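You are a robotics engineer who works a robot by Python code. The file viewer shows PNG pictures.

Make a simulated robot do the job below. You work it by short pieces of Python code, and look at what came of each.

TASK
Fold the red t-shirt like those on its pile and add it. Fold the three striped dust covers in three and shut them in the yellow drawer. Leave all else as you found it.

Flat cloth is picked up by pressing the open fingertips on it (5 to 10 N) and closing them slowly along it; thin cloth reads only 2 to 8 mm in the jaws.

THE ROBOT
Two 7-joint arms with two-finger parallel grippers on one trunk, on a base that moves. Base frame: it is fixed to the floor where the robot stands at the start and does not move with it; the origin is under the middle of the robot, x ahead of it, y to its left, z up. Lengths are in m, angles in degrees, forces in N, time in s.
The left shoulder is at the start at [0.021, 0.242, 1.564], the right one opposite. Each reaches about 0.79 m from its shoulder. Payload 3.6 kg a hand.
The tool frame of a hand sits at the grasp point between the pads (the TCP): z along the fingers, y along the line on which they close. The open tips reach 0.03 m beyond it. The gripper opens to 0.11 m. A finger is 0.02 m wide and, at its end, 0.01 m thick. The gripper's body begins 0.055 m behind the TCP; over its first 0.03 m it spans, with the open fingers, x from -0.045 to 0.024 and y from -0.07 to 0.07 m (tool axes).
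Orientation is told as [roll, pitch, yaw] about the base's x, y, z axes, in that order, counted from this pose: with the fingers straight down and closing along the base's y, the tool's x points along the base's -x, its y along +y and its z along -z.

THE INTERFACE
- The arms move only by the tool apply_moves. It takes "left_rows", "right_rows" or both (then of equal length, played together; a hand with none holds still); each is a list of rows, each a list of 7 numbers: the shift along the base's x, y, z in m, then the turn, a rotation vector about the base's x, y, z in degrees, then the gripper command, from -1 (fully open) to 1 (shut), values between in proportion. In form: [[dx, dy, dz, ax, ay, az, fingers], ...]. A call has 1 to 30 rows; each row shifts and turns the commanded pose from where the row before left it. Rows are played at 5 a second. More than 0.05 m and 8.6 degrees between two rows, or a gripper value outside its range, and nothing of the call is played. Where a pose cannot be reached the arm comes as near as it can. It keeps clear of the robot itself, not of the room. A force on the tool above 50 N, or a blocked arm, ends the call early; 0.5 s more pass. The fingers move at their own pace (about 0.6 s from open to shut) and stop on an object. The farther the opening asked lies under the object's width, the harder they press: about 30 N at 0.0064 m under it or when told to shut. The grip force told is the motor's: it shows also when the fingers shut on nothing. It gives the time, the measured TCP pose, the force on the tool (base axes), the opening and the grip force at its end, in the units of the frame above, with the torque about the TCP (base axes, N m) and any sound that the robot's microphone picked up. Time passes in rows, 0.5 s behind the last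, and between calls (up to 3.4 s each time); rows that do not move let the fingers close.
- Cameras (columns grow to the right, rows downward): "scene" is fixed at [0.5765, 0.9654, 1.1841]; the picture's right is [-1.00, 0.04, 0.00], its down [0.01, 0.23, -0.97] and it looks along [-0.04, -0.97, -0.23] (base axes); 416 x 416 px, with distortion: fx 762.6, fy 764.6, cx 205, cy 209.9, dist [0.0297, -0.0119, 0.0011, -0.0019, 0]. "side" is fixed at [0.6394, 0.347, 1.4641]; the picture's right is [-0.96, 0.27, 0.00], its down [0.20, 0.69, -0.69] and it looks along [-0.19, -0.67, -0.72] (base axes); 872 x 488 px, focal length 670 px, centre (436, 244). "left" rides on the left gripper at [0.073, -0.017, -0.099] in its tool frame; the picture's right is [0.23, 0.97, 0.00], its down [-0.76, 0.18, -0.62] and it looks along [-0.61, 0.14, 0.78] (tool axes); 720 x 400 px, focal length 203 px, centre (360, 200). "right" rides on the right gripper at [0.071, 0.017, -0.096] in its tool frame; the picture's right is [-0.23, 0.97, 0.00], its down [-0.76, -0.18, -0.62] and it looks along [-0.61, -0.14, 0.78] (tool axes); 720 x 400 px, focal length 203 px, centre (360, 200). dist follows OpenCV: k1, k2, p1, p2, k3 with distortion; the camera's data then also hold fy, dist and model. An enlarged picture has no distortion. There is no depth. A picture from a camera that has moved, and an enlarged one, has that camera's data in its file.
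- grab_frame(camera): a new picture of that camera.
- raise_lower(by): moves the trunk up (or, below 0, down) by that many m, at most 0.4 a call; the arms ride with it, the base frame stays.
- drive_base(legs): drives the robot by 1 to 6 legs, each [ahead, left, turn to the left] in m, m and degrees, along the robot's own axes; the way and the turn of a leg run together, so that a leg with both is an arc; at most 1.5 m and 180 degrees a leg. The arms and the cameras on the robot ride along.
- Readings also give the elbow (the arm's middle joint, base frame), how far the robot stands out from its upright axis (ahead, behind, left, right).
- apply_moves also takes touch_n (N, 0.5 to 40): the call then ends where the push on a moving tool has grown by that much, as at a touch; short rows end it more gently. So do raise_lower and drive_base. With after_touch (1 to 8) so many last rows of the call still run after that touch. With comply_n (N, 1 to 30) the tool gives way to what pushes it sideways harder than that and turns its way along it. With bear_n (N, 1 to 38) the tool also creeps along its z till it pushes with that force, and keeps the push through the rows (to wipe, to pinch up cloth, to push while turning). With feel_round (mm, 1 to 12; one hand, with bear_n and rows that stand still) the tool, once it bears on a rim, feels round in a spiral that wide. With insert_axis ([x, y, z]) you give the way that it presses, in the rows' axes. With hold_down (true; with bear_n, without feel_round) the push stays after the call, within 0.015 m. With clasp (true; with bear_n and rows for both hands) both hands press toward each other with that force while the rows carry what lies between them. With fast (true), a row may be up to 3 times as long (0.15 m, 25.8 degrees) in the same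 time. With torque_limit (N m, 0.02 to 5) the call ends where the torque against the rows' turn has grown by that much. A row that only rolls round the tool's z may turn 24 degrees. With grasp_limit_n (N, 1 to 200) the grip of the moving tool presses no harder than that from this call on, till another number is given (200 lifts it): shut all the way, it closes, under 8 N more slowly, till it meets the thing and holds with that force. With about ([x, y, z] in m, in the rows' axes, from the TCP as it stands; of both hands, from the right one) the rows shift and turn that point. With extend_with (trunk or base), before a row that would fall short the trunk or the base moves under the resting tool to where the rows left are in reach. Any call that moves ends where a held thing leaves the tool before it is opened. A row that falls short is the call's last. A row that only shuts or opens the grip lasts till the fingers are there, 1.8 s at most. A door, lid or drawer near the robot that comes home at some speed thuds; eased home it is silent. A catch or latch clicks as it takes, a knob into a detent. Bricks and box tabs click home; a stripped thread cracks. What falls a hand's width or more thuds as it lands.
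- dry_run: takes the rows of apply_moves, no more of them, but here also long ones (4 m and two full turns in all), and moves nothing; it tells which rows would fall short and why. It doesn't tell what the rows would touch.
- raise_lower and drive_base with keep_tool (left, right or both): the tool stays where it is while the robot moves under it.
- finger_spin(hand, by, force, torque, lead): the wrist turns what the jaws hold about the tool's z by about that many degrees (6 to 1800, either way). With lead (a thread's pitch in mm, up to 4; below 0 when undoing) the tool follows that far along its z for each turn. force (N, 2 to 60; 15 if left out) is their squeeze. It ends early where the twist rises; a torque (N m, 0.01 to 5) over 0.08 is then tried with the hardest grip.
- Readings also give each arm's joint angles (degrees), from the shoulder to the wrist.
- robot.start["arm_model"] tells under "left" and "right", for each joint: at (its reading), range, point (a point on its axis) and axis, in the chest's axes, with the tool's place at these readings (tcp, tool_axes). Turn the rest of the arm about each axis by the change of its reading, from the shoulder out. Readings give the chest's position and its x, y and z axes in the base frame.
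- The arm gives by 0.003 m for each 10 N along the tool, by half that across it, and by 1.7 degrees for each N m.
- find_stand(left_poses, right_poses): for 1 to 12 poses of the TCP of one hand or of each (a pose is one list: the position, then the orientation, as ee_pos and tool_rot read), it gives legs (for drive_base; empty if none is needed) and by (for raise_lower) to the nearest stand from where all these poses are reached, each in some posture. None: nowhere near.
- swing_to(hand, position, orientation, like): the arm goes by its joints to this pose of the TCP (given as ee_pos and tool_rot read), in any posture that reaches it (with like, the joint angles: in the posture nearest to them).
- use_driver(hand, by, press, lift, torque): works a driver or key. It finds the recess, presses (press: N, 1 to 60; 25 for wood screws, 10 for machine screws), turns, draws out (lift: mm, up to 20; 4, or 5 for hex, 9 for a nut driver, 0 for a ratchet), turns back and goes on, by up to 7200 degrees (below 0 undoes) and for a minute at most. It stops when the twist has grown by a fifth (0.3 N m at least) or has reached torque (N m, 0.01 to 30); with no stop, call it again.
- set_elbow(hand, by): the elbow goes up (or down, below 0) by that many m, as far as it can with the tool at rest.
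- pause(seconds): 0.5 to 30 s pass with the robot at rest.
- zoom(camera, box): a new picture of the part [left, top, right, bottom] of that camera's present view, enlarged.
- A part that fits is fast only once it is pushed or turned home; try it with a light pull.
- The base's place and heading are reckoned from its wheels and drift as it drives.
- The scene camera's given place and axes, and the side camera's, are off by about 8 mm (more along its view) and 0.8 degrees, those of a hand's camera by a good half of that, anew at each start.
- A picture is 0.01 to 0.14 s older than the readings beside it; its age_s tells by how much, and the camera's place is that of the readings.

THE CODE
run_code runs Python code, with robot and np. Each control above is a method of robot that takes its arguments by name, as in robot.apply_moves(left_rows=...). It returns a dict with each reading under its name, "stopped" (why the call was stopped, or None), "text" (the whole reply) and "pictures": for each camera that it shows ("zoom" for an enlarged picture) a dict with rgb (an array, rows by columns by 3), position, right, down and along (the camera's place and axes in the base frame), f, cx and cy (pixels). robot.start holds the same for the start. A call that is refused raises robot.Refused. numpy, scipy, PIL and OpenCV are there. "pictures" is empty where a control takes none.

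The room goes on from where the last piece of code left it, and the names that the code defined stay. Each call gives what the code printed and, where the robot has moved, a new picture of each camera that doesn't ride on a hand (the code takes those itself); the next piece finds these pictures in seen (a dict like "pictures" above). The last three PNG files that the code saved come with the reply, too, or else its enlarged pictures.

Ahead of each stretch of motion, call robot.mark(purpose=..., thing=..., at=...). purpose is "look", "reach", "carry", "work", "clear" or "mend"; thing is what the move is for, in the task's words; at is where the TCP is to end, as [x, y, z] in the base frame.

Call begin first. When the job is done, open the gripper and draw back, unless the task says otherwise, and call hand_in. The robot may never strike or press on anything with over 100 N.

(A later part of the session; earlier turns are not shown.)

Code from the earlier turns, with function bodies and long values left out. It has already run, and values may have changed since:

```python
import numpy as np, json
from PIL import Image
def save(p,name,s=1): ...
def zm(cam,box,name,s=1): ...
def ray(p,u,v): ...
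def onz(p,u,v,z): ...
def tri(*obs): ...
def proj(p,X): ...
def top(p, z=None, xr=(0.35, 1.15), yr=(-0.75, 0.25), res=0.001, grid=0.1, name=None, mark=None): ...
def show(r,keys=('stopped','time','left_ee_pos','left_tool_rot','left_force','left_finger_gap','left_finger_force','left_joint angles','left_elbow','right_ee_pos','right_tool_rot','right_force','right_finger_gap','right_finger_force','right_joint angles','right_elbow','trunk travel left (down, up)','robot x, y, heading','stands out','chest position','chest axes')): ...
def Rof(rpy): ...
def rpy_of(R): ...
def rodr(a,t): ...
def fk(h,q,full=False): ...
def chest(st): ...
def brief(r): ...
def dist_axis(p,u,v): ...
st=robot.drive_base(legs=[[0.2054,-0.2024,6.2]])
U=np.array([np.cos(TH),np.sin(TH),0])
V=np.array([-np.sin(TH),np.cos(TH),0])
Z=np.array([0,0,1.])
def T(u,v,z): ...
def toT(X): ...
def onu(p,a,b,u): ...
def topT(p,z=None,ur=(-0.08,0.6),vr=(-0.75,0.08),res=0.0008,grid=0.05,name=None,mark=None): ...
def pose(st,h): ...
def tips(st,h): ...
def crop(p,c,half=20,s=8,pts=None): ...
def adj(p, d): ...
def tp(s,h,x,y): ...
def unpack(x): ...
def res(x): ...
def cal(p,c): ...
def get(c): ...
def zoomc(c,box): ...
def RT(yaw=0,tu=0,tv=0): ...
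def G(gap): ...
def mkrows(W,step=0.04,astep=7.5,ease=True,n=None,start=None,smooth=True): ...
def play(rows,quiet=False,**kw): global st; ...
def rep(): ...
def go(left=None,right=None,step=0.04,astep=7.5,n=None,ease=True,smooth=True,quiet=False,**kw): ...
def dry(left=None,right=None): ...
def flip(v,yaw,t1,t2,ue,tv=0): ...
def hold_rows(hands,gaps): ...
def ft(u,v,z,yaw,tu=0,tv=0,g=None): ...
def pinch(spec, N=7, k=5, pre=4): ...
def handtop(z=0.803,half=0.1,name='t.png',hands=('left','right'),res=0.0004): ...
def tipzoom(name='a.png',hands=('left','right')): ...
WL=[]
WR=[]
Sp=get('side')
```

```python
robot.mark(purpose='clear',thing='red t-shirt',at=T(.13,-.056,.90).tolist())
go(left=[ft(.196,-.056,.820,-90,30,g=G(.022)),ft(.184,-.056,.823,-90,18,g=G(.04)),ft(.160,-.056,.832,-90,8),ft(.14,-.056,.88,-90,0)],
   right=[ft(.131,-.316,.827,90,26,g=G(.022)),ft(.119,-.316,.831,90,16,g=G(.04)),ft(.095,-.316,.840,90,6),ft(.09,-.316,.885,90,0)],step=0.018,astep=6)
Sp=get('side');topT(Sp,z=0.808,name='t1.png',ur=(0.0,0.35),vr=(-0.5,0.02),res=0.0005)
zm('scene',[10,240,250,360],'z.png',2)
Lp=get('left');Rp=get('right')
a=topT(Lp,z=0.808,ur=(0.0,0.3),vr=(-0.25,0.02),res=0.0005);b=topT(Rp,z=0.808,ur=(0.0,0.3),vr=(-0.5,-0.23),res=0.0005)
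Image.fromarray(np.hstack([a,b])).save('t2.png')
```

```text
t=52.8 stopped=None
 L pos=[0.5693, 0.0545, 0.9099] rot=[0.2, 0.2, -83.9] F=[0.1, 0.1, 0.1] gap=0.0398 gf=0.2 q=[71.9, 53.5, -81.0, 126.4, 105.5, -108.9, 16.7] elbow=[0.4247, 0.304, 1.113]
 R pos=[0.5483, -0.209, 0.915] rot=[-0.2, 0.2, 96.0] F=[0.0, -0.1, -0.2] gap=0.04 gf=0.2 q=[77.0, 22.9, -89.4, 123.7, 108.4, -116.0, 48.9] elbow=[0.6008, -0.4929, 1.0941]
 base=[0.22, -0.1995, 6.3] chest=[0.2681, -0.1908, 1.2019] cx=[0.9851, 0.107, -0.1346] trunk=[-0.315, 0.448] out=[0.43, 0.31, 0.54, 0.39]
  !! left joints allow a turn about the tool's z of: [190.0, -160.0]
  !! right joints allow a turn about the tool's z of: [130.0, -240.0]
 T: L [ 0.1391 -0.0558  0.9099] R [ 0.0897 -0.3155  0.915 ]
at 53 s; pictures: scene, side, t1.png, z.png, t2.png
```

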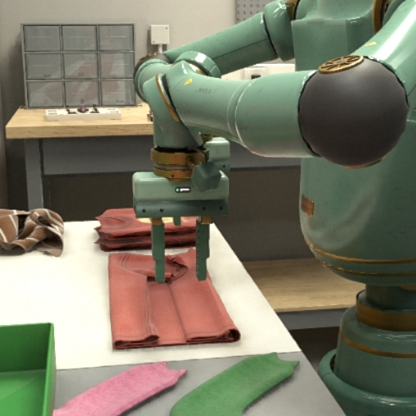

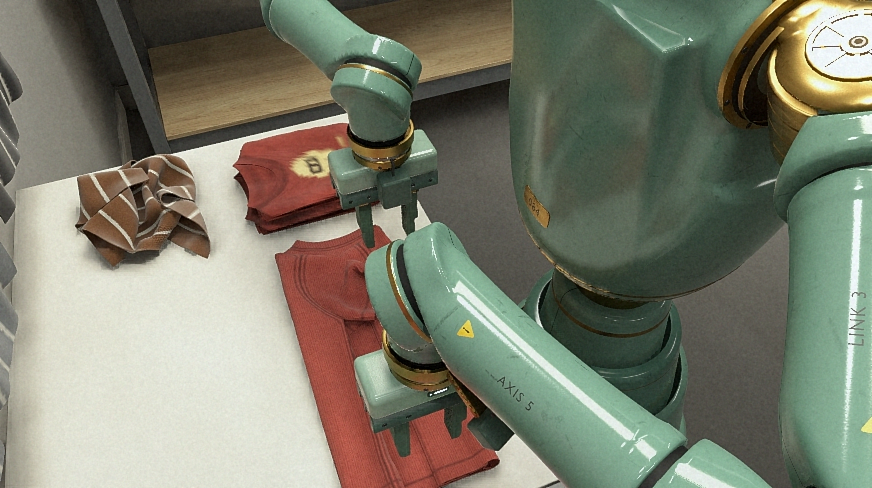

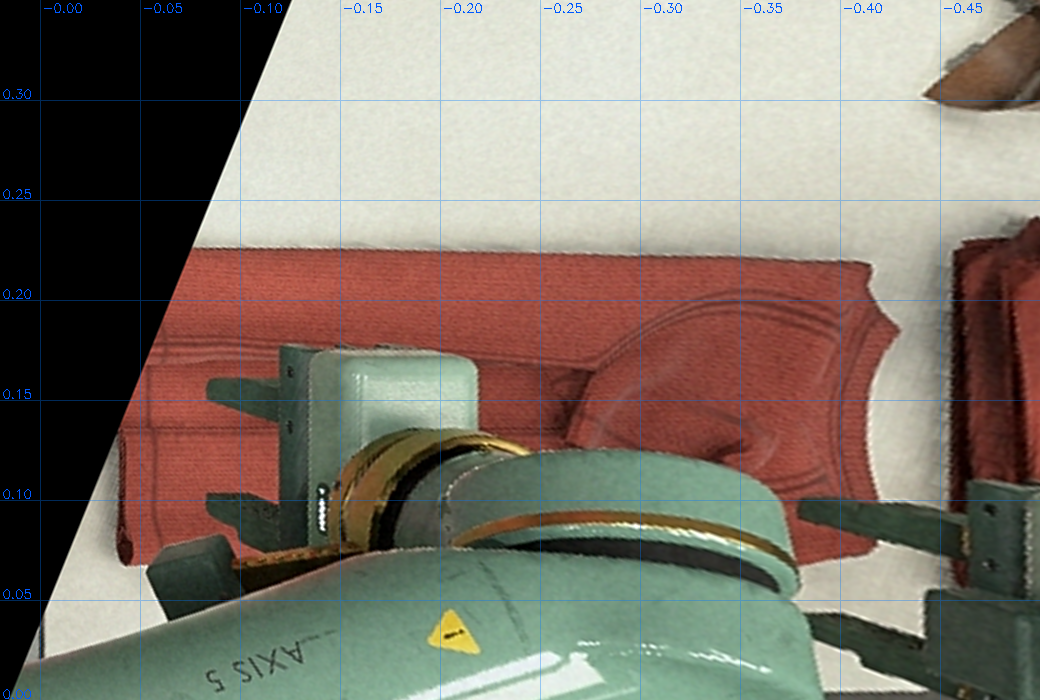

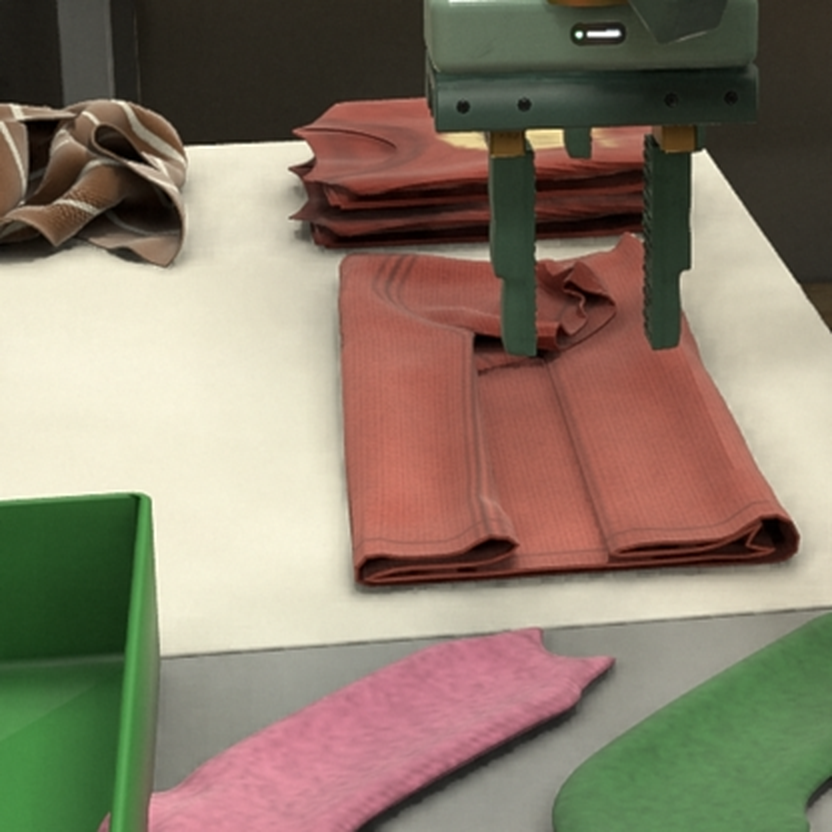

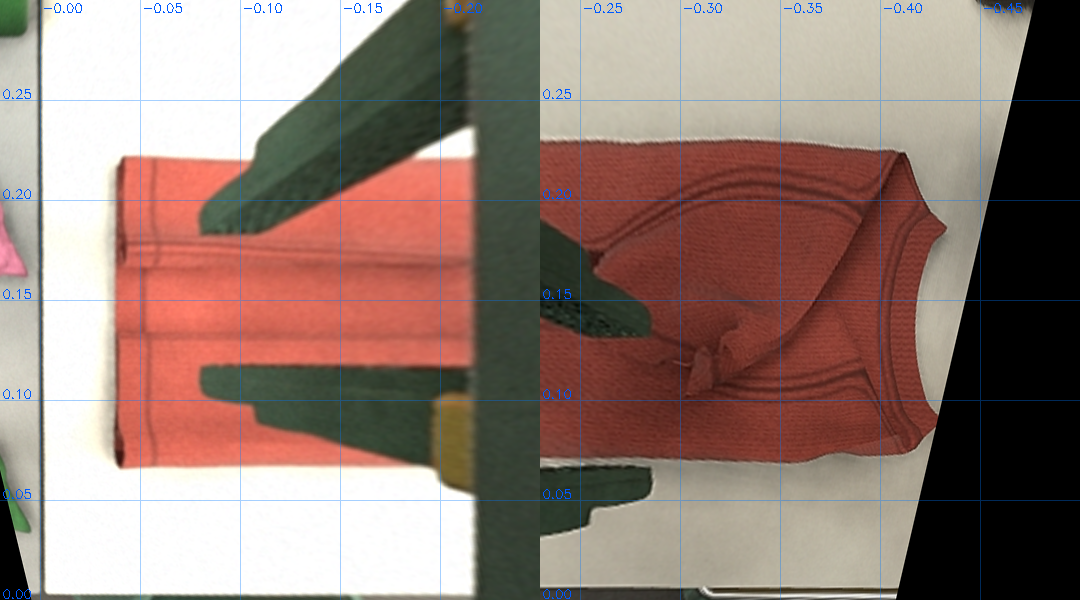

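```python
save(Rp,'r.png',2)
c=proj(Rp,T(.12,-.32,.815));print(c)
a=zoomc('right',[c[0]-60,c[1]-40,c[0]+60,c[1]+40]);save(a,'a.png',1.6)
zm('scene',[130,245,200,295],'z.png',2)
```

```text
[332.7745 147.0755]
at 53 s; pictures: r.png, a.png, z.png
```

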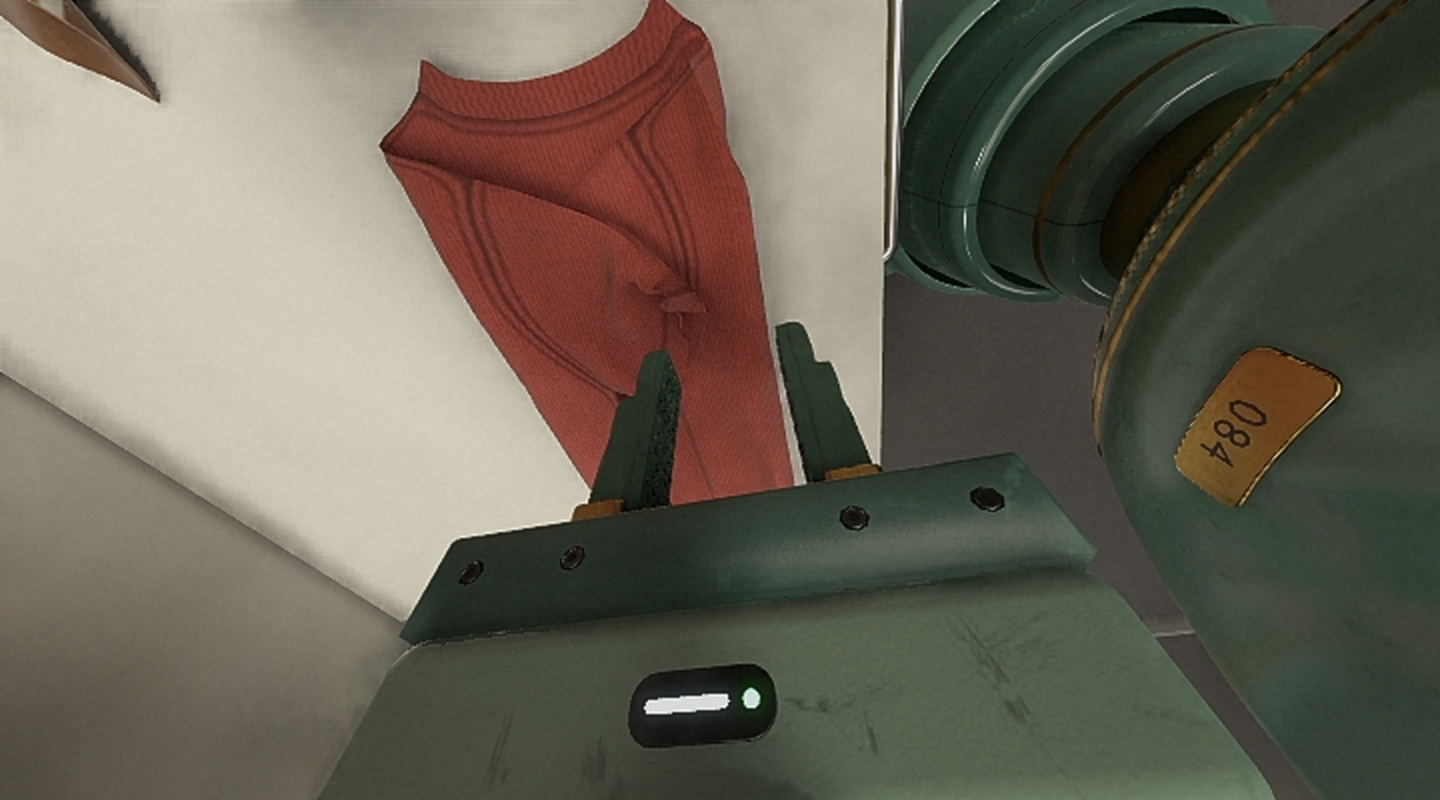

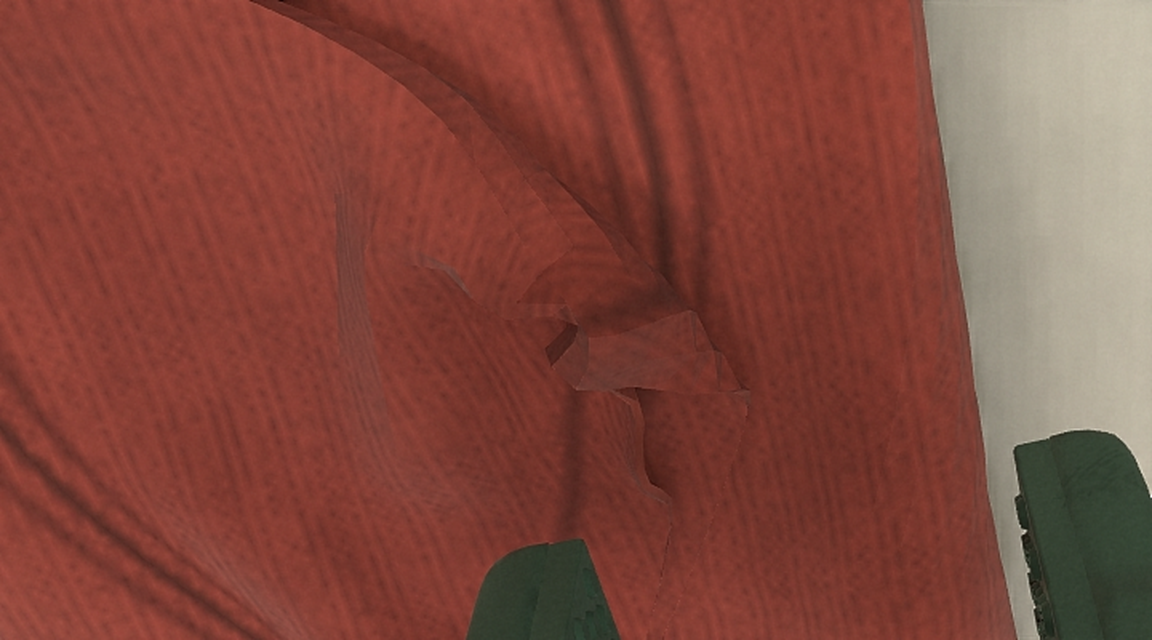

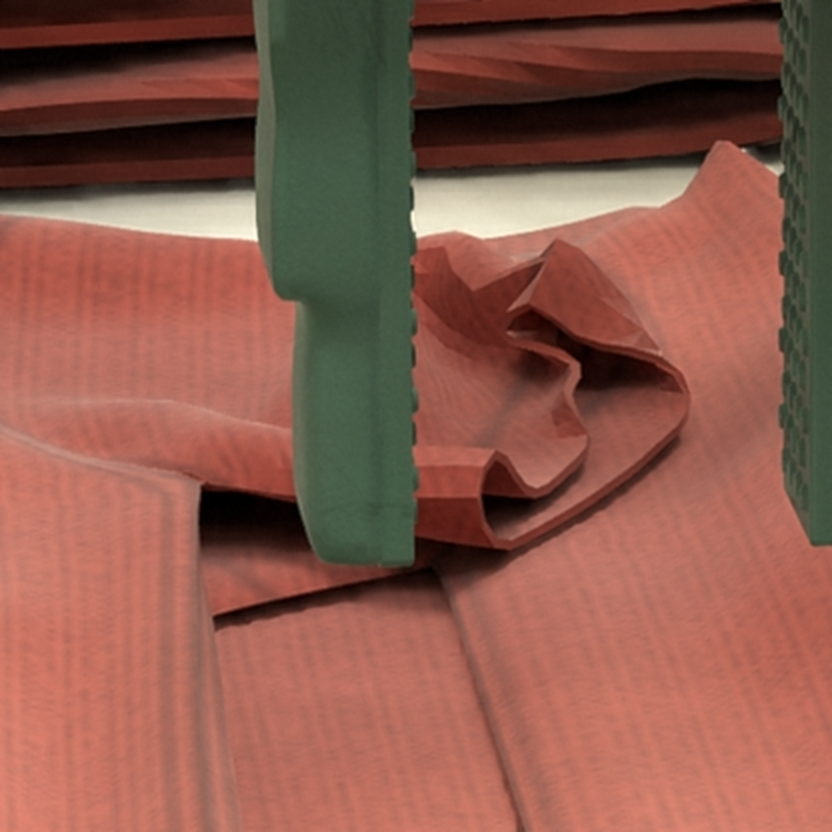

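```python
robot.mark(purpose='mend',thing='red t-shirt',at=T(.155,-.322,.84).tolist())
go(right=[ft(.15,-.321,.85,90,-5,g=G(.014)),ft(.157,-.322,.816,90,-6,g=G(.014))],step=0.025,quiet=True)
ay=RT(90,-6)[:,1]*np.sign(RT(90,-6)[:,1]@U)
rows=[[0,0,0,0,0,0,G(.014)]]*4;last=.014
for g in (.024,.036,.048,.06):
    rows.append(list(-ay*(g-last)/2)+[0,0,0,G(g)]);last=g
play({'right_rows':rows},bear_n=4)
zm('scene',[110,235,220,305],'z.png',2)
```

```text
t=56.5 stopped=None
 L pos=[0.5694, 0.0546, 0.9096] rot=[0.1, 0.2, -83.9] F=[0.1, 0.1, 0.1] gap=0.0398 gf=0.0 q=[72.1, 53.5, -81.0, 126.5, 105.7, -109.0, 16.8] elbow=[0.4251, 0.305, 1.1122]
 R pos=[0.5968, -0.2104, 0.842] rot=[5.6, -0.2, 96.2] F=[1.1, 0.3, 2.2] gap=0.0604 gf=0.4 q=[66.0, 23.0, -84.9, 105.9, 101.5, -111.0, 27.5] elbow=[0.5781, -0.496, 1.044]
 base=[0.22, -0.1995, 6.3] chest=[0.2683, -0.1906, 1.2012] cx=[0.985, 0.107, -0.1353] trunk=[-0.315, 0.448] out=[0.45, 0.31, 0.54, 0.4]
  !! right joints allow a turn about the tool's z of: [150.0, -200.0]
 T: L [ 0.1392 -0.0558  0.9096] R [ 0.1378 -0.3222  0.842 ]
at 57 s; pictures: scene, side, z.png
```

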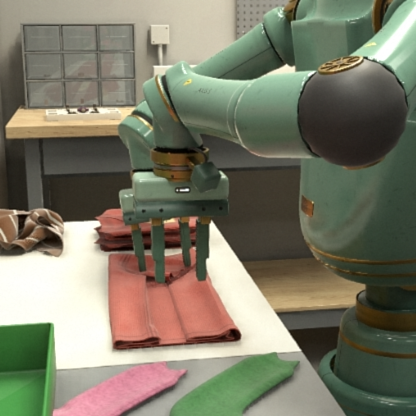

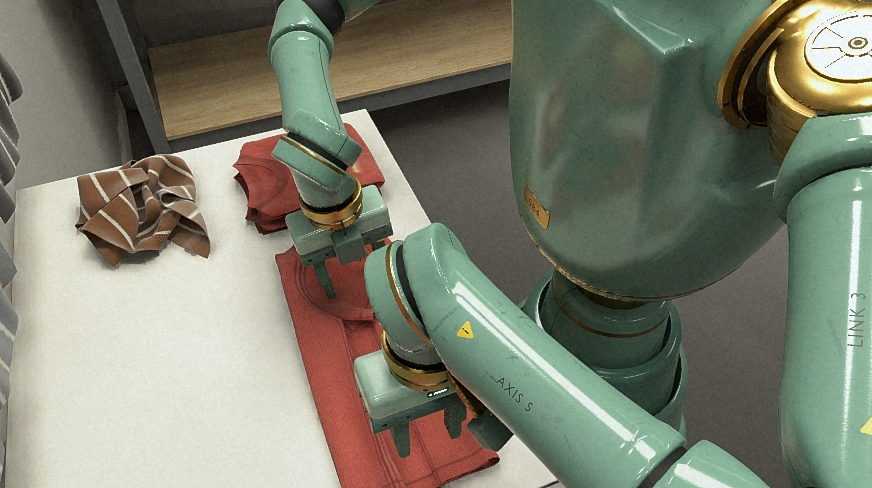

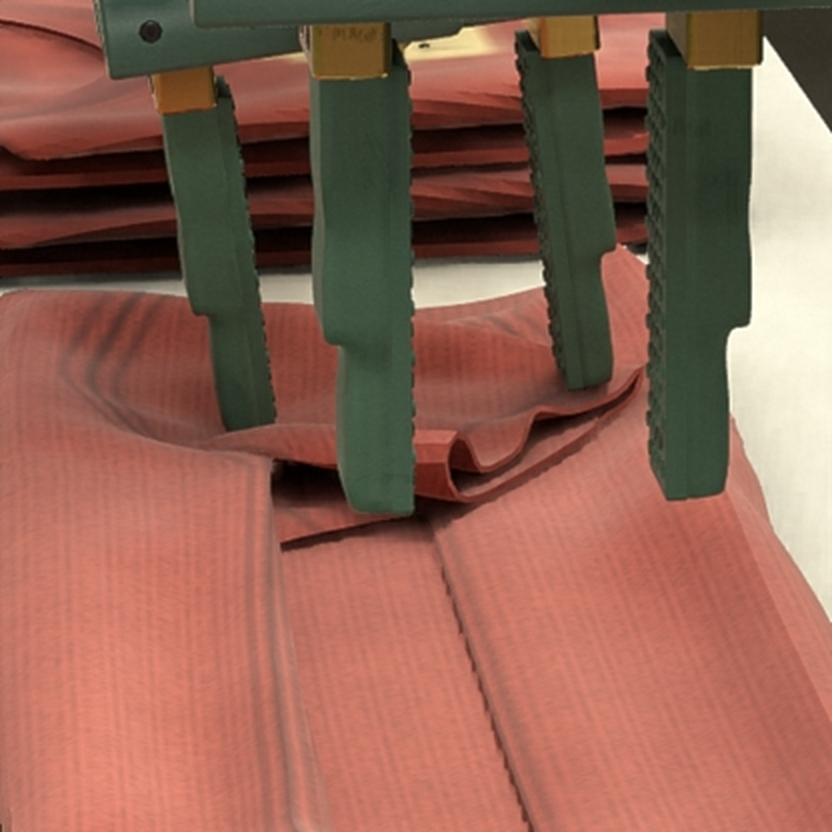

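```python
UL,UR=.087,.206
def halfpath(tl=10,tr=-14,tve=25):
    WL=[ft(.12,-.05,.875,-40,5,-3,G(.042)),ft(UL,-.053,.84,0,tl,-6,G(.042)),ft(UL,-.053,.822,0,tl,-6)]
    WR=[ft(.17,-.29,.885,115,-8,0,G(.05)),ft(UR+.005,-.10,.865,180,tr,-6,G(.042)),ft(UR,-.053,.826,180,tr,-6)]
    FL=[];FR=[]
    for ph in (25,55,90,120,150,180):
        c,s=np.cos(np.radians(ph)),np.sin(np.radians(ph));f=ph/180
        v=-.234+.16*c;z=.804+.115*s+.018*f;tv=-6+(tve+6)*min(1,f*1.3)
        FL.append(ft(UL,v,z,0,tl,tv,1));FR.append(ft(UR,v,z+.004,180,tr,tv,1))
    return WL,WR,FL,FR
for a in [(10,-14,25),(6,-14,15),(10,-10,15)]:
    WL,WR,FL,FR=halfpath(*a);print(a);dry(WL+FL,WR+FR)
```

```text
(10, -14, 25)
left hand would fall short: row 8, 9 (row 8: joint 2 at its end (1 is at the shoulder); short by 0.004 m and 0.0 degrees; no clear posture reaches the last pose from here; it does with the base 0.071 m ahead and -0.071 to the left; it does with the tool turned by [-9.0, -11.0, -6.0] degrees about the base axes; with extend_with the robot looks for a place from which the rows are in reach)
right hand would fall short: row 2, 3, 4 (row 2: joint 2 at its end (1 is at the shoulder); short by 0.039 m and 13.0 degrees; another posture of the arm reaches the last pose; with extend_with the robot looks for a place from which the rows are in reach)
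(6, -14, 15)
right hand would fall short: row 2, 3, 4, 5 (row 2: joint 2 at its end (1 is at the shoulder); short by 0.039 m and 13.0 degrees; another posture of the arm reaches the last pose; with extend_with the robot looks for a place from which the rows are in reach)
(10, -10, 15)
right hand would fall short: row 2, 3, 4 (row 2: joint 2 at its end (1 is at the shoulder); short by 0.032 m and 10.0 degrees; another posture of the arm reaches the last pose; with extend_with the robot looks for a place from which the rows are in reach)
at 57 s; pictures: scene, side
```

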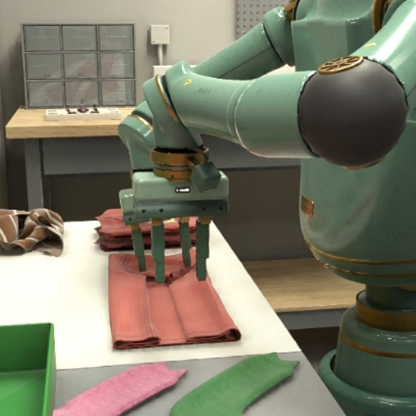

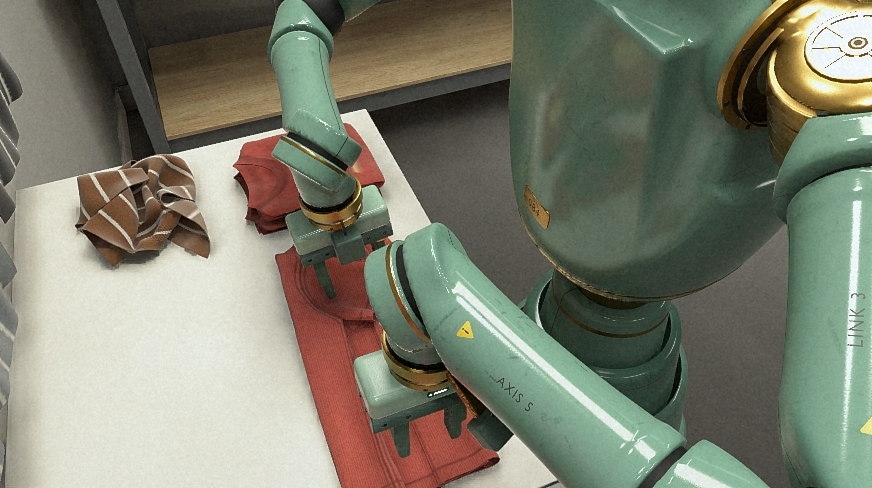

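```python
def emu(W,dth=0,dpos=(0,0)):
    # poses as they would be for the arms if the base turned by dth and moved by dpos (table axes)
    b=np.array(st['robot x, y, heading'][:2]+[0]);Rm=rodr(Z,np.radians(-dth));d=dpos[0]*U+dpos[1]*V
    return [(b+Rm@(p-b-d),Rm@R,g) for p,R,g in W]
WL,WR,FL,FR=halfpath(10,-12,25)
for th in (12,16,20):
    print(th);dry(emu(WL+FL[:3],th),emu(WR+FR[:3],th))
for th,dv in ((-5,0),(0,-.06),(-5,-.05)):
    print(th,dv);dry(emu(WL[:1]+FL[2:],th,(0,dv)),emu(WR[:1]+FR[2:],th,(0,dv)))
```

```text
12
right hand would fall short: row 3 (row 3: joint 2 at its end (1 is at the shoulder); short by 0.02 m and 0.0 degrees; another posture of the arm reaches the last pose; with extend_with the robot looks for a place from which the rows are in reach)
16
every row is in reach
20
every row is in reach
-5 0
every row is in reach
0 -0.06
every row is in reach
-5 -0.05
every row is in reach
at 57 s; pictures: scene, side
```

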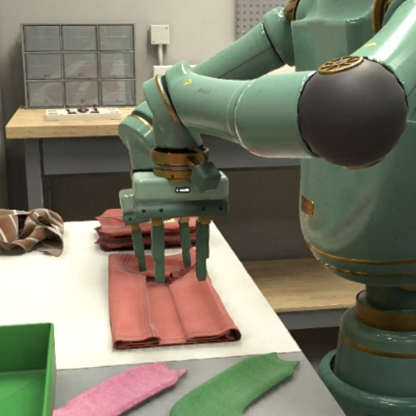

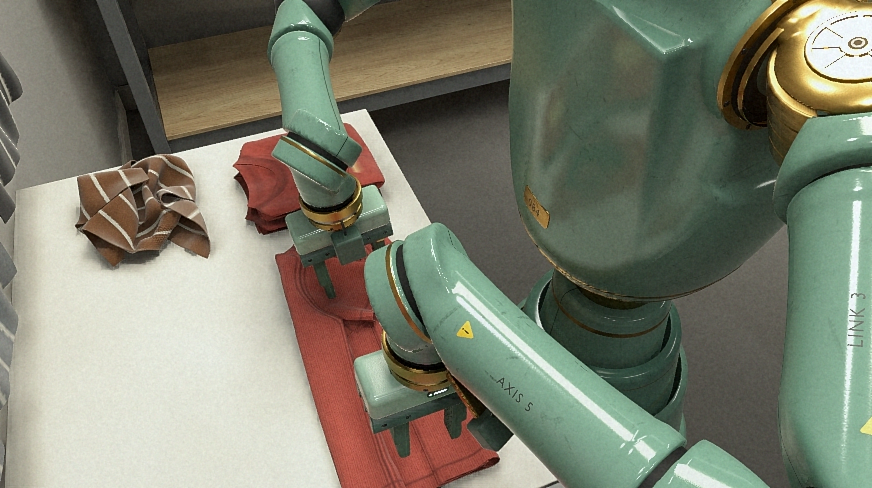

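```python
robot.mark(purpose='reach',thing='red t-shirt',at=T(UR,-.053,.85).tolist())
go(left=[ft(.135,-.055,.88,-80,1,0,G(.042)),ft(.12,-.053,.875,-55,3,-2,G(.042))],right=[ft(.137,-.321,.845,92,-6,0,G(.06)),ft(.15,-.30,.885,118,-8,0,G(.042))],step=0.03,quiet=True)
st=robot.drive_base(legs=[[0,0,18]],keep_tool='left');rep()
WL=[ft(.095,-.053,.858,-15,8,-5,G(.042)),ft(UL,-.053,.835,0,10,-6,G(.042))]
WR=[ft(UR+.005,-.11,.875,170,-12,-4,G(.042)),ft(UR,-.053,.84,180,-12,-6,G(.042))]
t=dry(WL,WR)
if 'every row' in t:
    go(WL,WR,step=0.035);Lp,Rp=handtop(z=.806)
```

```text
t=61.5 stopped=None
 L pos=[0.552, 0.0524, 0.9052] rot=[1.3, -3.2, -49.3] F=[-0.4, 0.1, -0.2] gap=0.0398 gf=0.1 q=[75.5, 32.5, -84.6, 115.4, 103.0, -107.9, 43.3] elbow=[0.366, 0.2879, 1.0959]
 R pos=[0.5893, -0.0709, 0.9132] rot=[7.5, -3.8, 141.2] F=[0.1, 0.1, 0.4] gap=0.0437 gf=0.2 q=[74.9, 18.6, -81.7, 103.6, 118.0, -119.3, 5.8] elbow=[0.667, -0.3439, 1.0839]
 base=[0.2207, -0.198, 23.6] chest=[0.2642, -0.1761, 1.2011] cx=[0.9086, 0.3952, -0.1353] trunk=[-0.314, 0.449] out=[0.48, 0.3, 0.45, 0.37]
 T: L [ 0.1217 -0.0561  0.9052] R [ 0.1454 -0.1827  0.9132]
every row is in reach
t=64.8 stopped=None
 L pos=[0.5115, 0.0539, 0.8638] rot=[-6.1, -10.0, 5.9] F=[-0.1, 0.1, -0.4] gap=0.0398 gf=0.0 q=[66.0, 41.2, -86.4, 125.6, 82.8, -95.9, 95.3] elbow=[0.312, 0.308, 1.0672]
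 R pos=[0.641, 0.0691, 0.8692] rot=[6.0, -12.2, -173.9] F=[-0.1, 0.5, 0.4] gap=0.0437 gf=0.0 q=[73.0, -16.6, -69.3, 37.9, 103.9, -119.9, -71.0] elbow=[0.5787, -0.177, 1.086]
 base=[0.2207, -0.198, 23.6] chest=[0.2642, -0.1762, 1.2011] cx=[0.9088, 0.3948, -0.1353] trunk=[-0.314, 0.449] out=[0.61, 0.3, 0.49, 0.31]
  !! left joints allow a turn about the tool's z of: [270.0, -70.0]
  !! right joints allow a turn about the tool's z of: [250.0, -100.0]
 T: L [ 0.0816 -0.0502  0.8638] R [ 0.2119 -0.0491  0.8692]
at 65 s; pictures: scene, side, t.png
```

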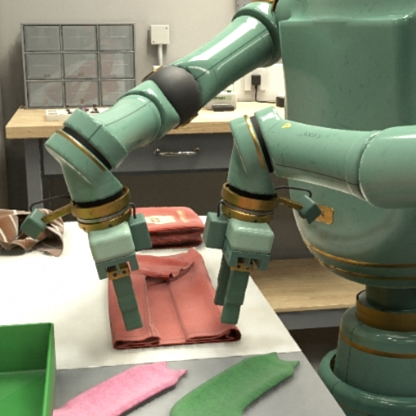

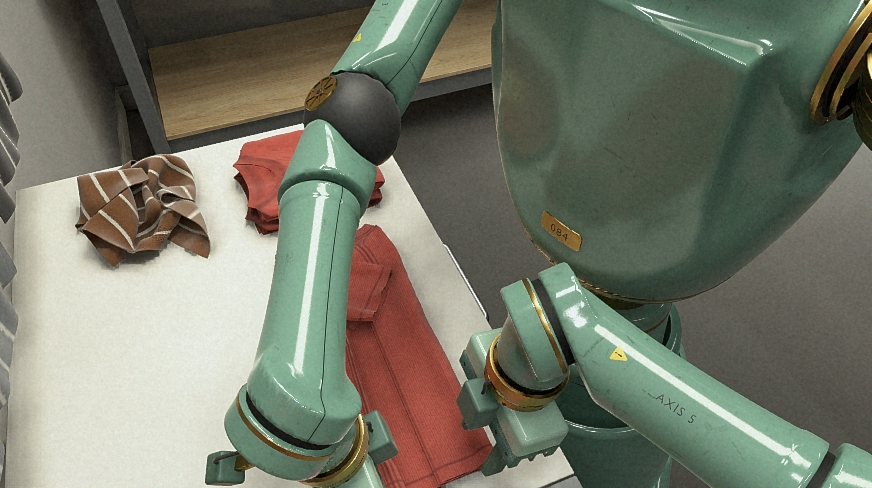

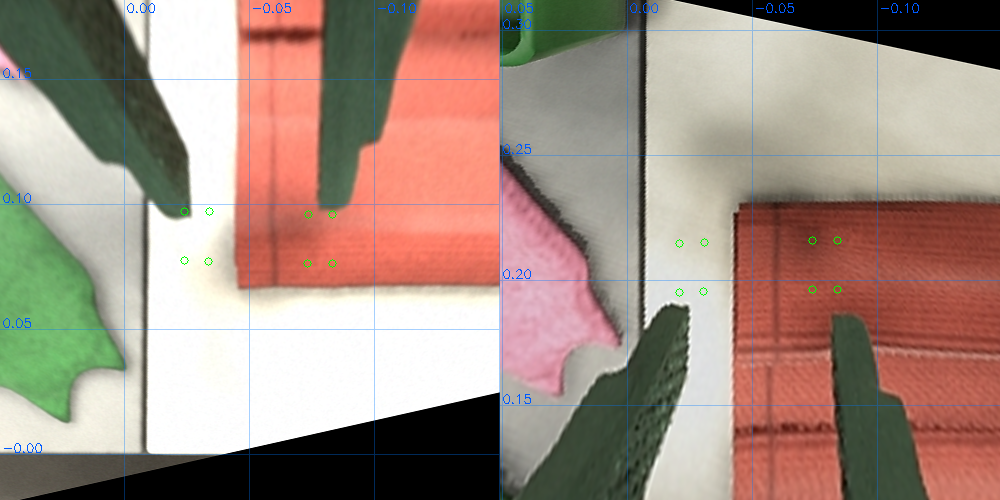

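```python
go(left=[ft(UL,-.057,.809,0,10,-6)],right=[ft(.209,-.056,.813,180,-12,-6)],step=0.02,quiet=True)
pinch({'left':(.04,-.018*V),'right':(.044,-.020*V)},N=6)
tipzoom();zm('scene',[90,280,260,370],'z.png',2)
```

```text
t=68.2 stopped=None
 L pos=[0.516, 0.0325, 0.8327] rot=[-6.0, -9.9, 6.4] F=[-0.9, 1.7, 6.9] gap=0.005 gf=24.2 q=[62.3, 36.4, -88.0, 121.2, 77.3, -94.7, 96.4] elbow=[0.3219, 0.289, 1.044]
 R pos=[0.6446, 0.0458, 0.8364] rot=[5.8, -11.7, -173.7] F=[-0.4, 1.6, 6.4] gap=0.0054 gf=26.0 q=[68.5, -11.4, -70.4, 44.5, 100.6, -117.4, -71.7] elbow=[0.588, -0.203, 1.0601]
 base=[0.2207, -0.1979, 23.6] chest=[0.2636, -0.1762, 1.2012] cx=[0.9088, 0.3949, -0.1346] trunk=[-0.314, 0.449] out=[0.6, 0.3, 0.47, 0.3]
  !! left joints allow a turn about the tool's z of: [290.0, -80.0]
  !! right joints allow a turn about the tool's z of: [250.0, -100.0]
 T: L [ 0.0837 -0.072   0.8327] R [ 0.213  -0.0726  0.8364]
at 68 s; pictures: scene, side, a.png, z.png
```

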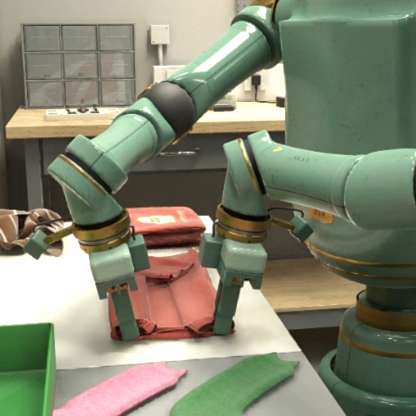

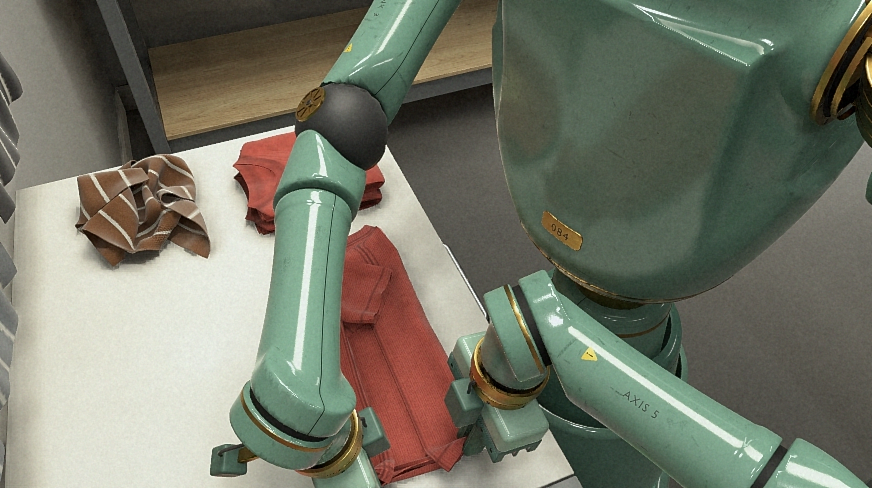

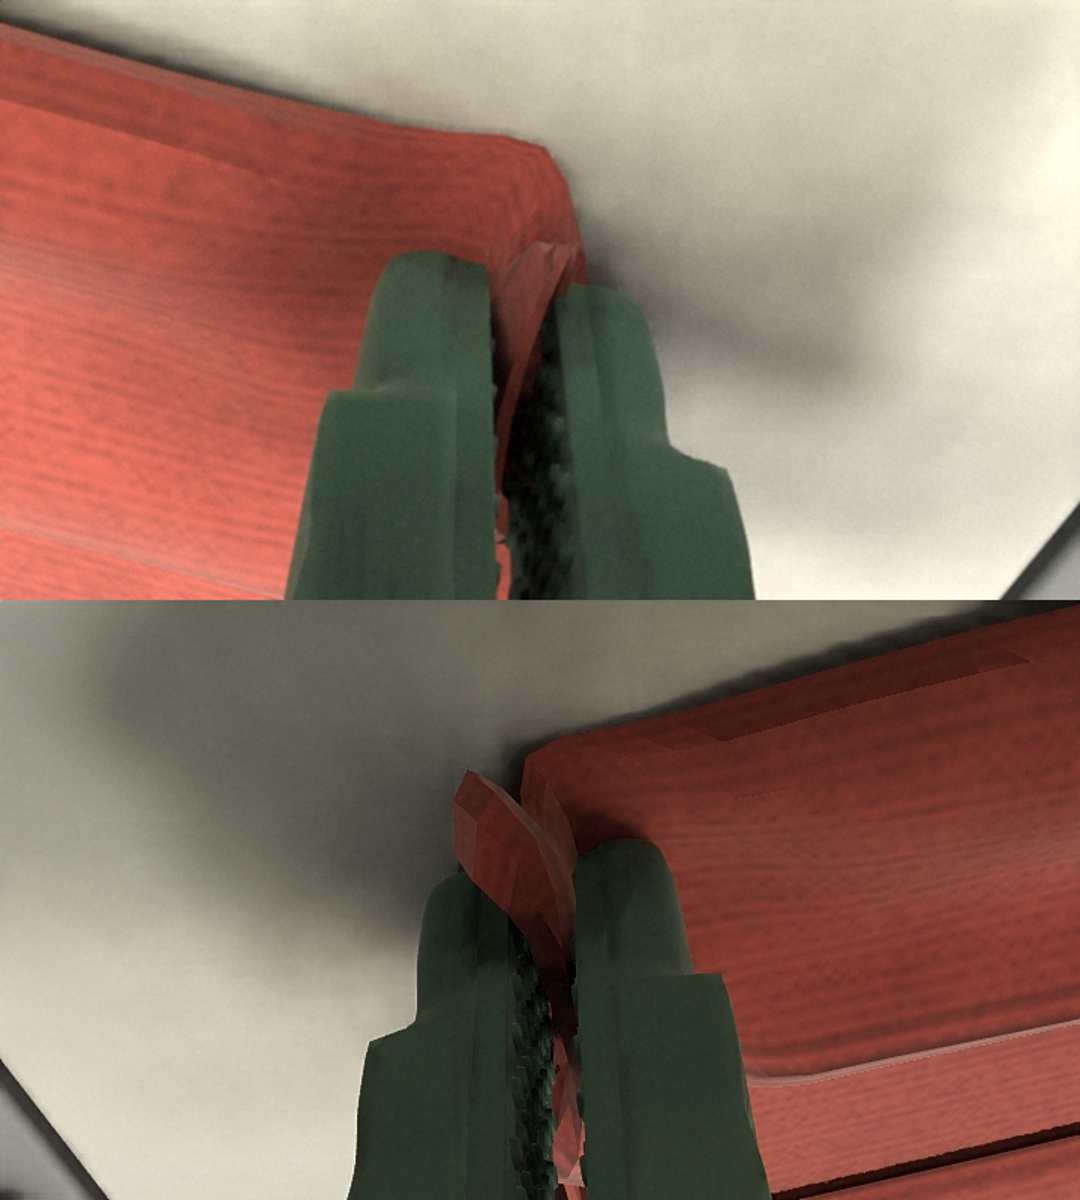

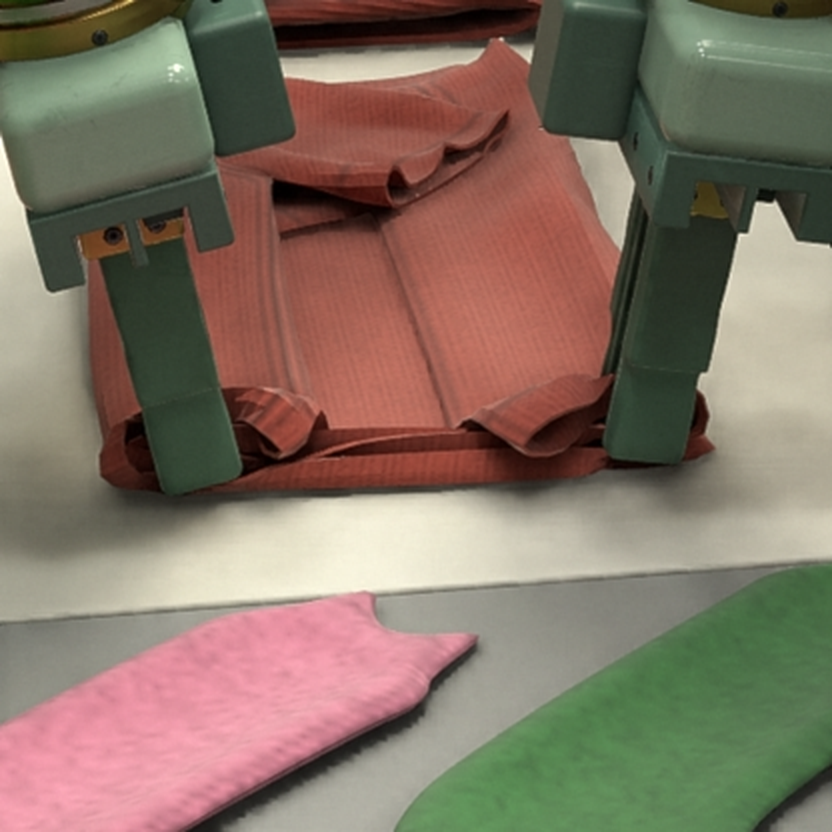

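```python
UL,UR=.0885,.2075
def arc(phs,v0=-.075,v1=-.40,tve=25):
    FL=[];FR=[]
    for ph in phs:
        c,s=np.cos(np.radians(ph)),np.sin(np.radians(ph));f=ph/180
        v=(v0+v1)/2+(v0-v1)/2*c;z=.804+.115*s+.02*f;tv=-6+(tve+6)*min(1,f*1.3)
        FL.append(ft(UL,v,z,0,10,tv,1));FR.append(ft(UR,v,z+.004,180,-12,tv,1))
    return FL,FR
FL,FR=arc((22,50,75,90))
robot.mark(purpose='work',thing='red t-shirt',at=FL[-1][0].tolist())
if go(FL,FR,step=0.025,quiet=True):
    st=robot.drive_base(legs=[[0,0,-22]],keep_tool='both')
rep()
zm('scene',[70,200,270,370],'z.png',2)
Lp=get('left');Rp=get('right');save(Lp,'l.png',2);save(Rp,'r.png',2)
```

```text
t=75.1 stopped=None
 L pos=[0.5338, -0.1372, 0.9559] rot=[14.6, -10.3, 6.6] F=[0.5, 0.5, 0.1] gap=0.0049 gf=23.4 q=[99.7, 9.1, -103.8, 124.1, 122.0, -117.5, 160.9] elbow=[0.591, 0.0808, 1.201]
 R pos=[0.6635, -0.1217, 0.9598] rot=[-14.2, -12.1, -173.1] F=[-0.2, 0.2, 0.7] gap=0.0052 gf=24.6 q=[70.7, 2.8, -63.1, 80.9, 118.7, -124.6, -69.1] elbow=[0.5808, -0.414, 1.067]
 base=[0.217, -0.1964, 2.4] chest=[0.2689, -0.1943, 1.2001] cx=[0.99, 0.037, -0.1362] trunk=[-0.313, 0.45] out=[0.57, 0.31, 0.33, 0.31]
 T: L [ 0.0831 -0.2426  0.9559] R [ 0.2137 -0.2412  0.9598]
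at 75 s; pictures: scene, side, z.png, l.png, r.png
```

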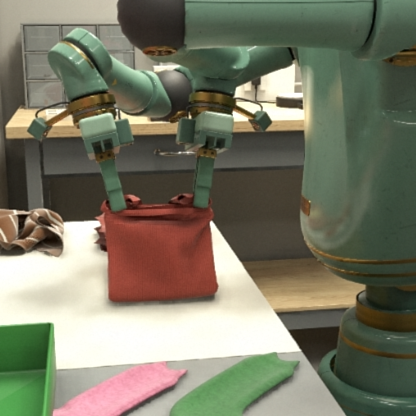

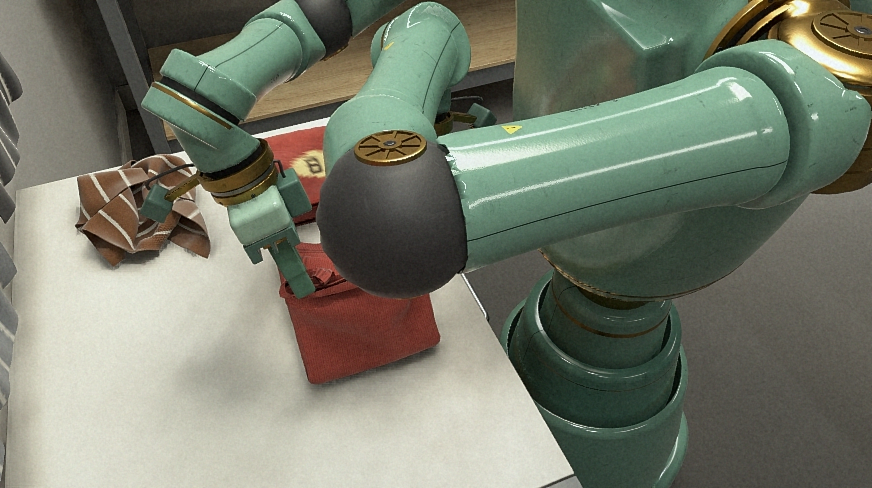

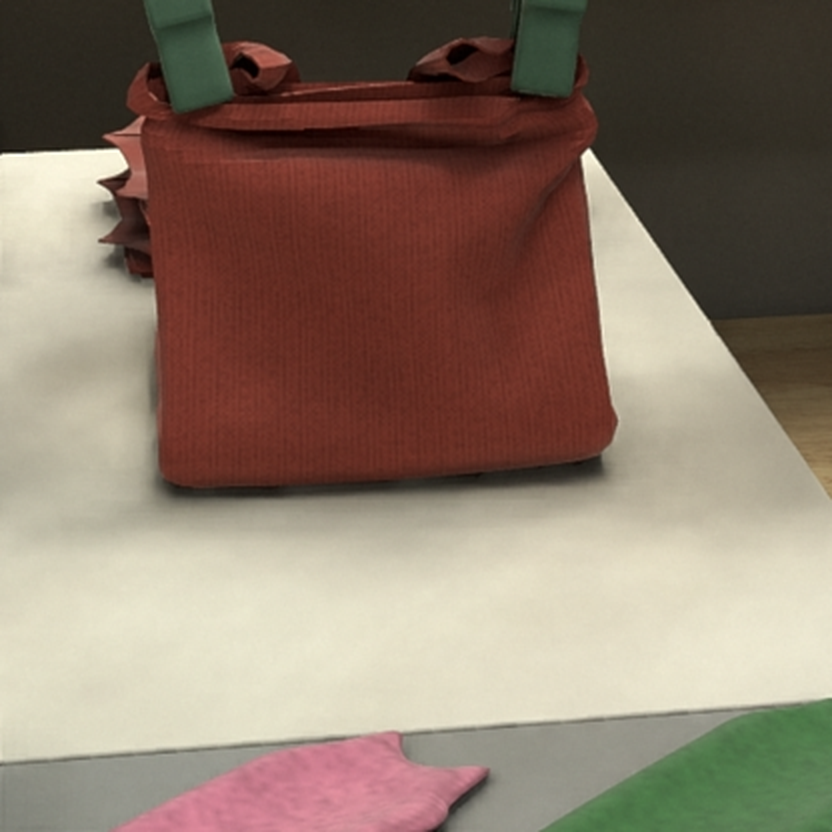

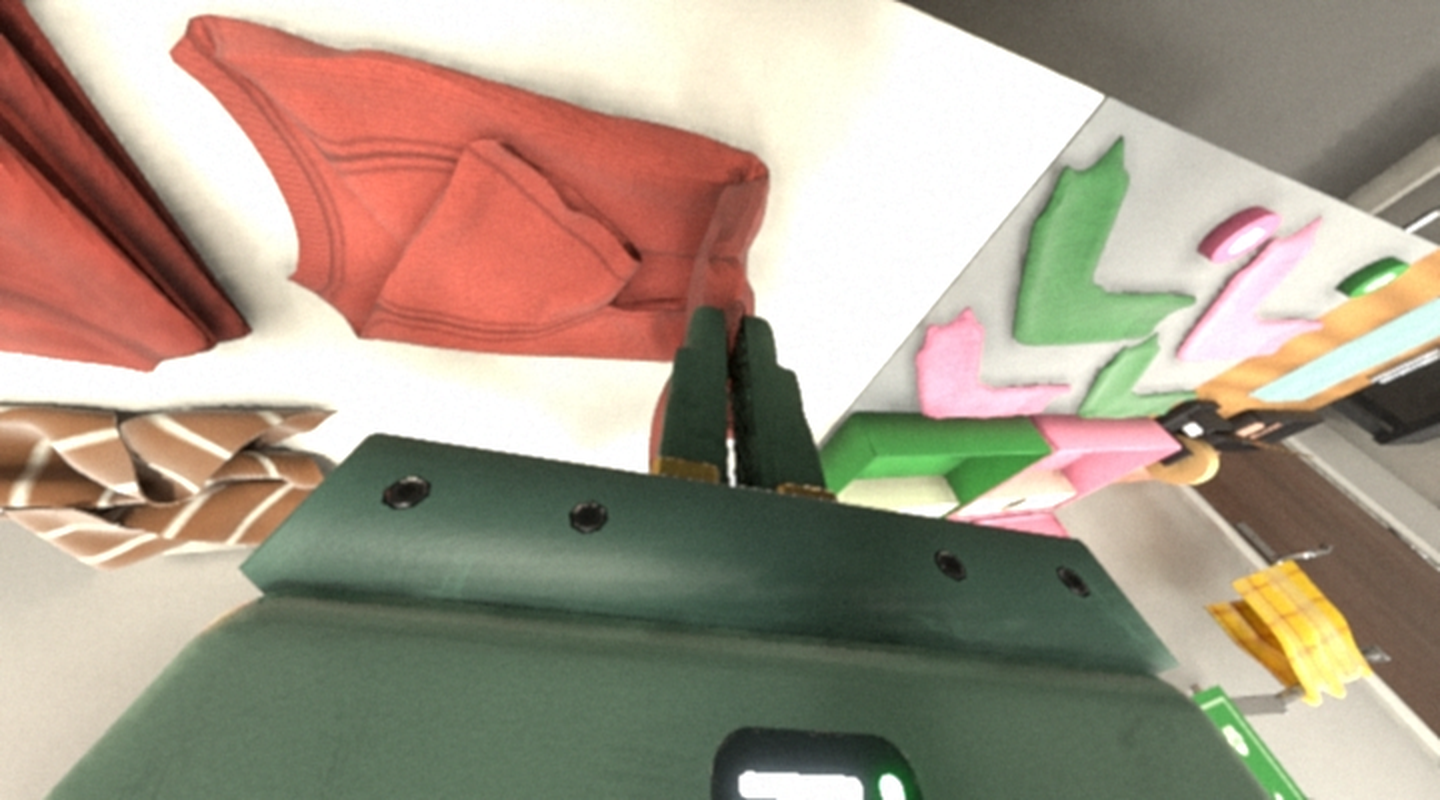

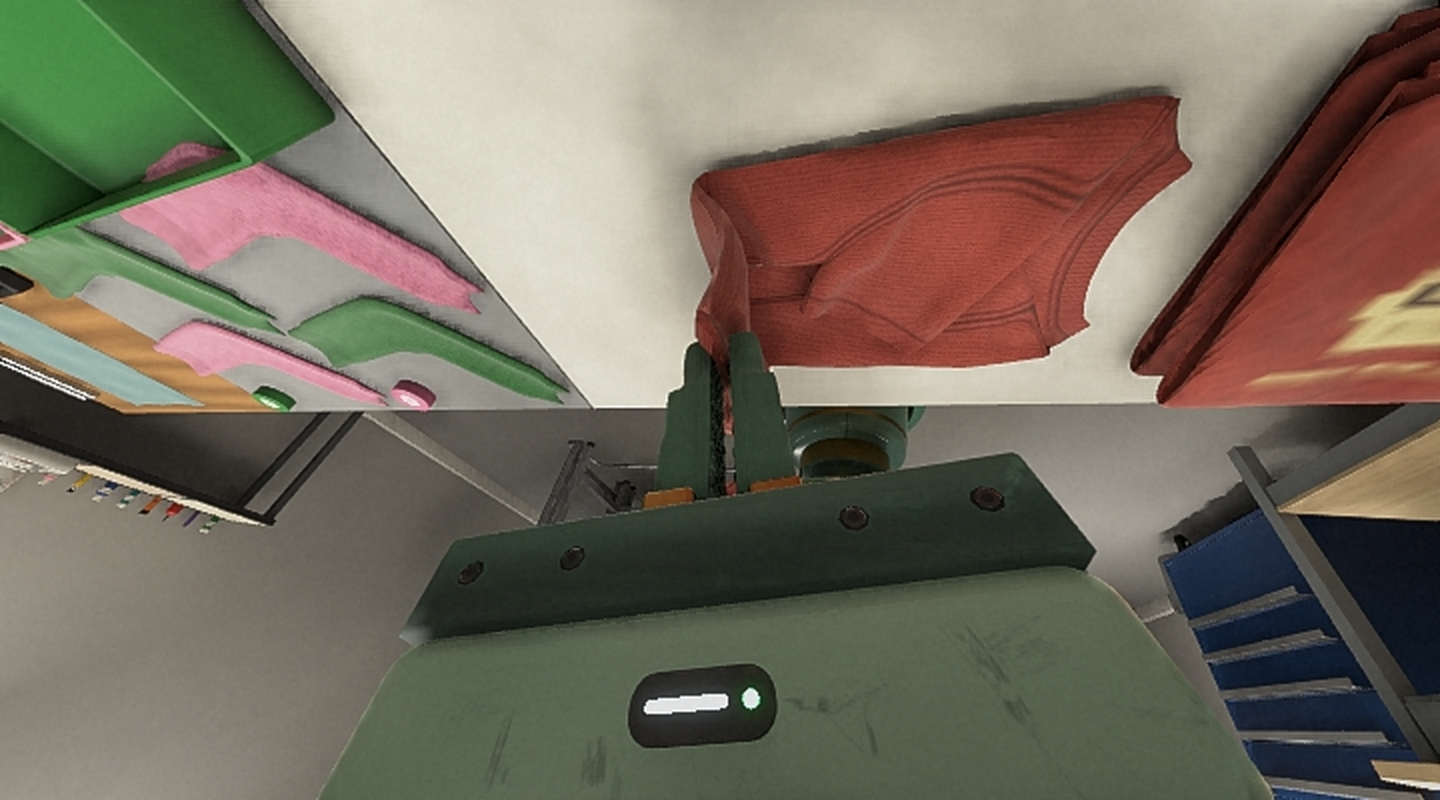

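```python
for n,P,pts in (('L',Lp,[(171,55),(290,279),(205,15),(358,336),(1105,96)]),('R',Rp,[(1090,325),(1192,166),(1048,355),(1178,98),(594,408)])):
    for a,b in pts: print(n,toT(onz(P,a/2,b/2,.803)))
FL,FR=arc((115,140,162,180),v1=-.397)
dry(FL,FR)
```

```text
L [ 0.085  -0.4231  0.803 ]
L [ 0.1814 -0.426   0.803 ]
L [ 0.0698 -0.4071  0.803 ]
L [ 0.2204 -0.4084  0.803 ]
L [-0.0025 -0.0078  0.803 ]
R [ 0.092  -0.4255  0.803 ]
R [ 0.1877 -0.4306  0.803 ]
R [ 0.0657 -0.4108  0.803 ]
R [ 0.2182 -0.4121  0.803 ]
R [ 0.0098 -0.007   0.803 ]
left hand would fall short: row 4 (row 4: joint 2, 6 at its end (1 is at the shoulder); short by 0.006 m and 0.0 degrees; no clear posture reaches the last pose from here; it does with the base 0.0 m ahead and -0.1 to the left; it does with the tool turned by [-9.0, -11.0, -6.0] degrees about the base axes; with extend_with the robot looks for a place from which the rows are in reach)
at 75 s; pictures: scene, side
```

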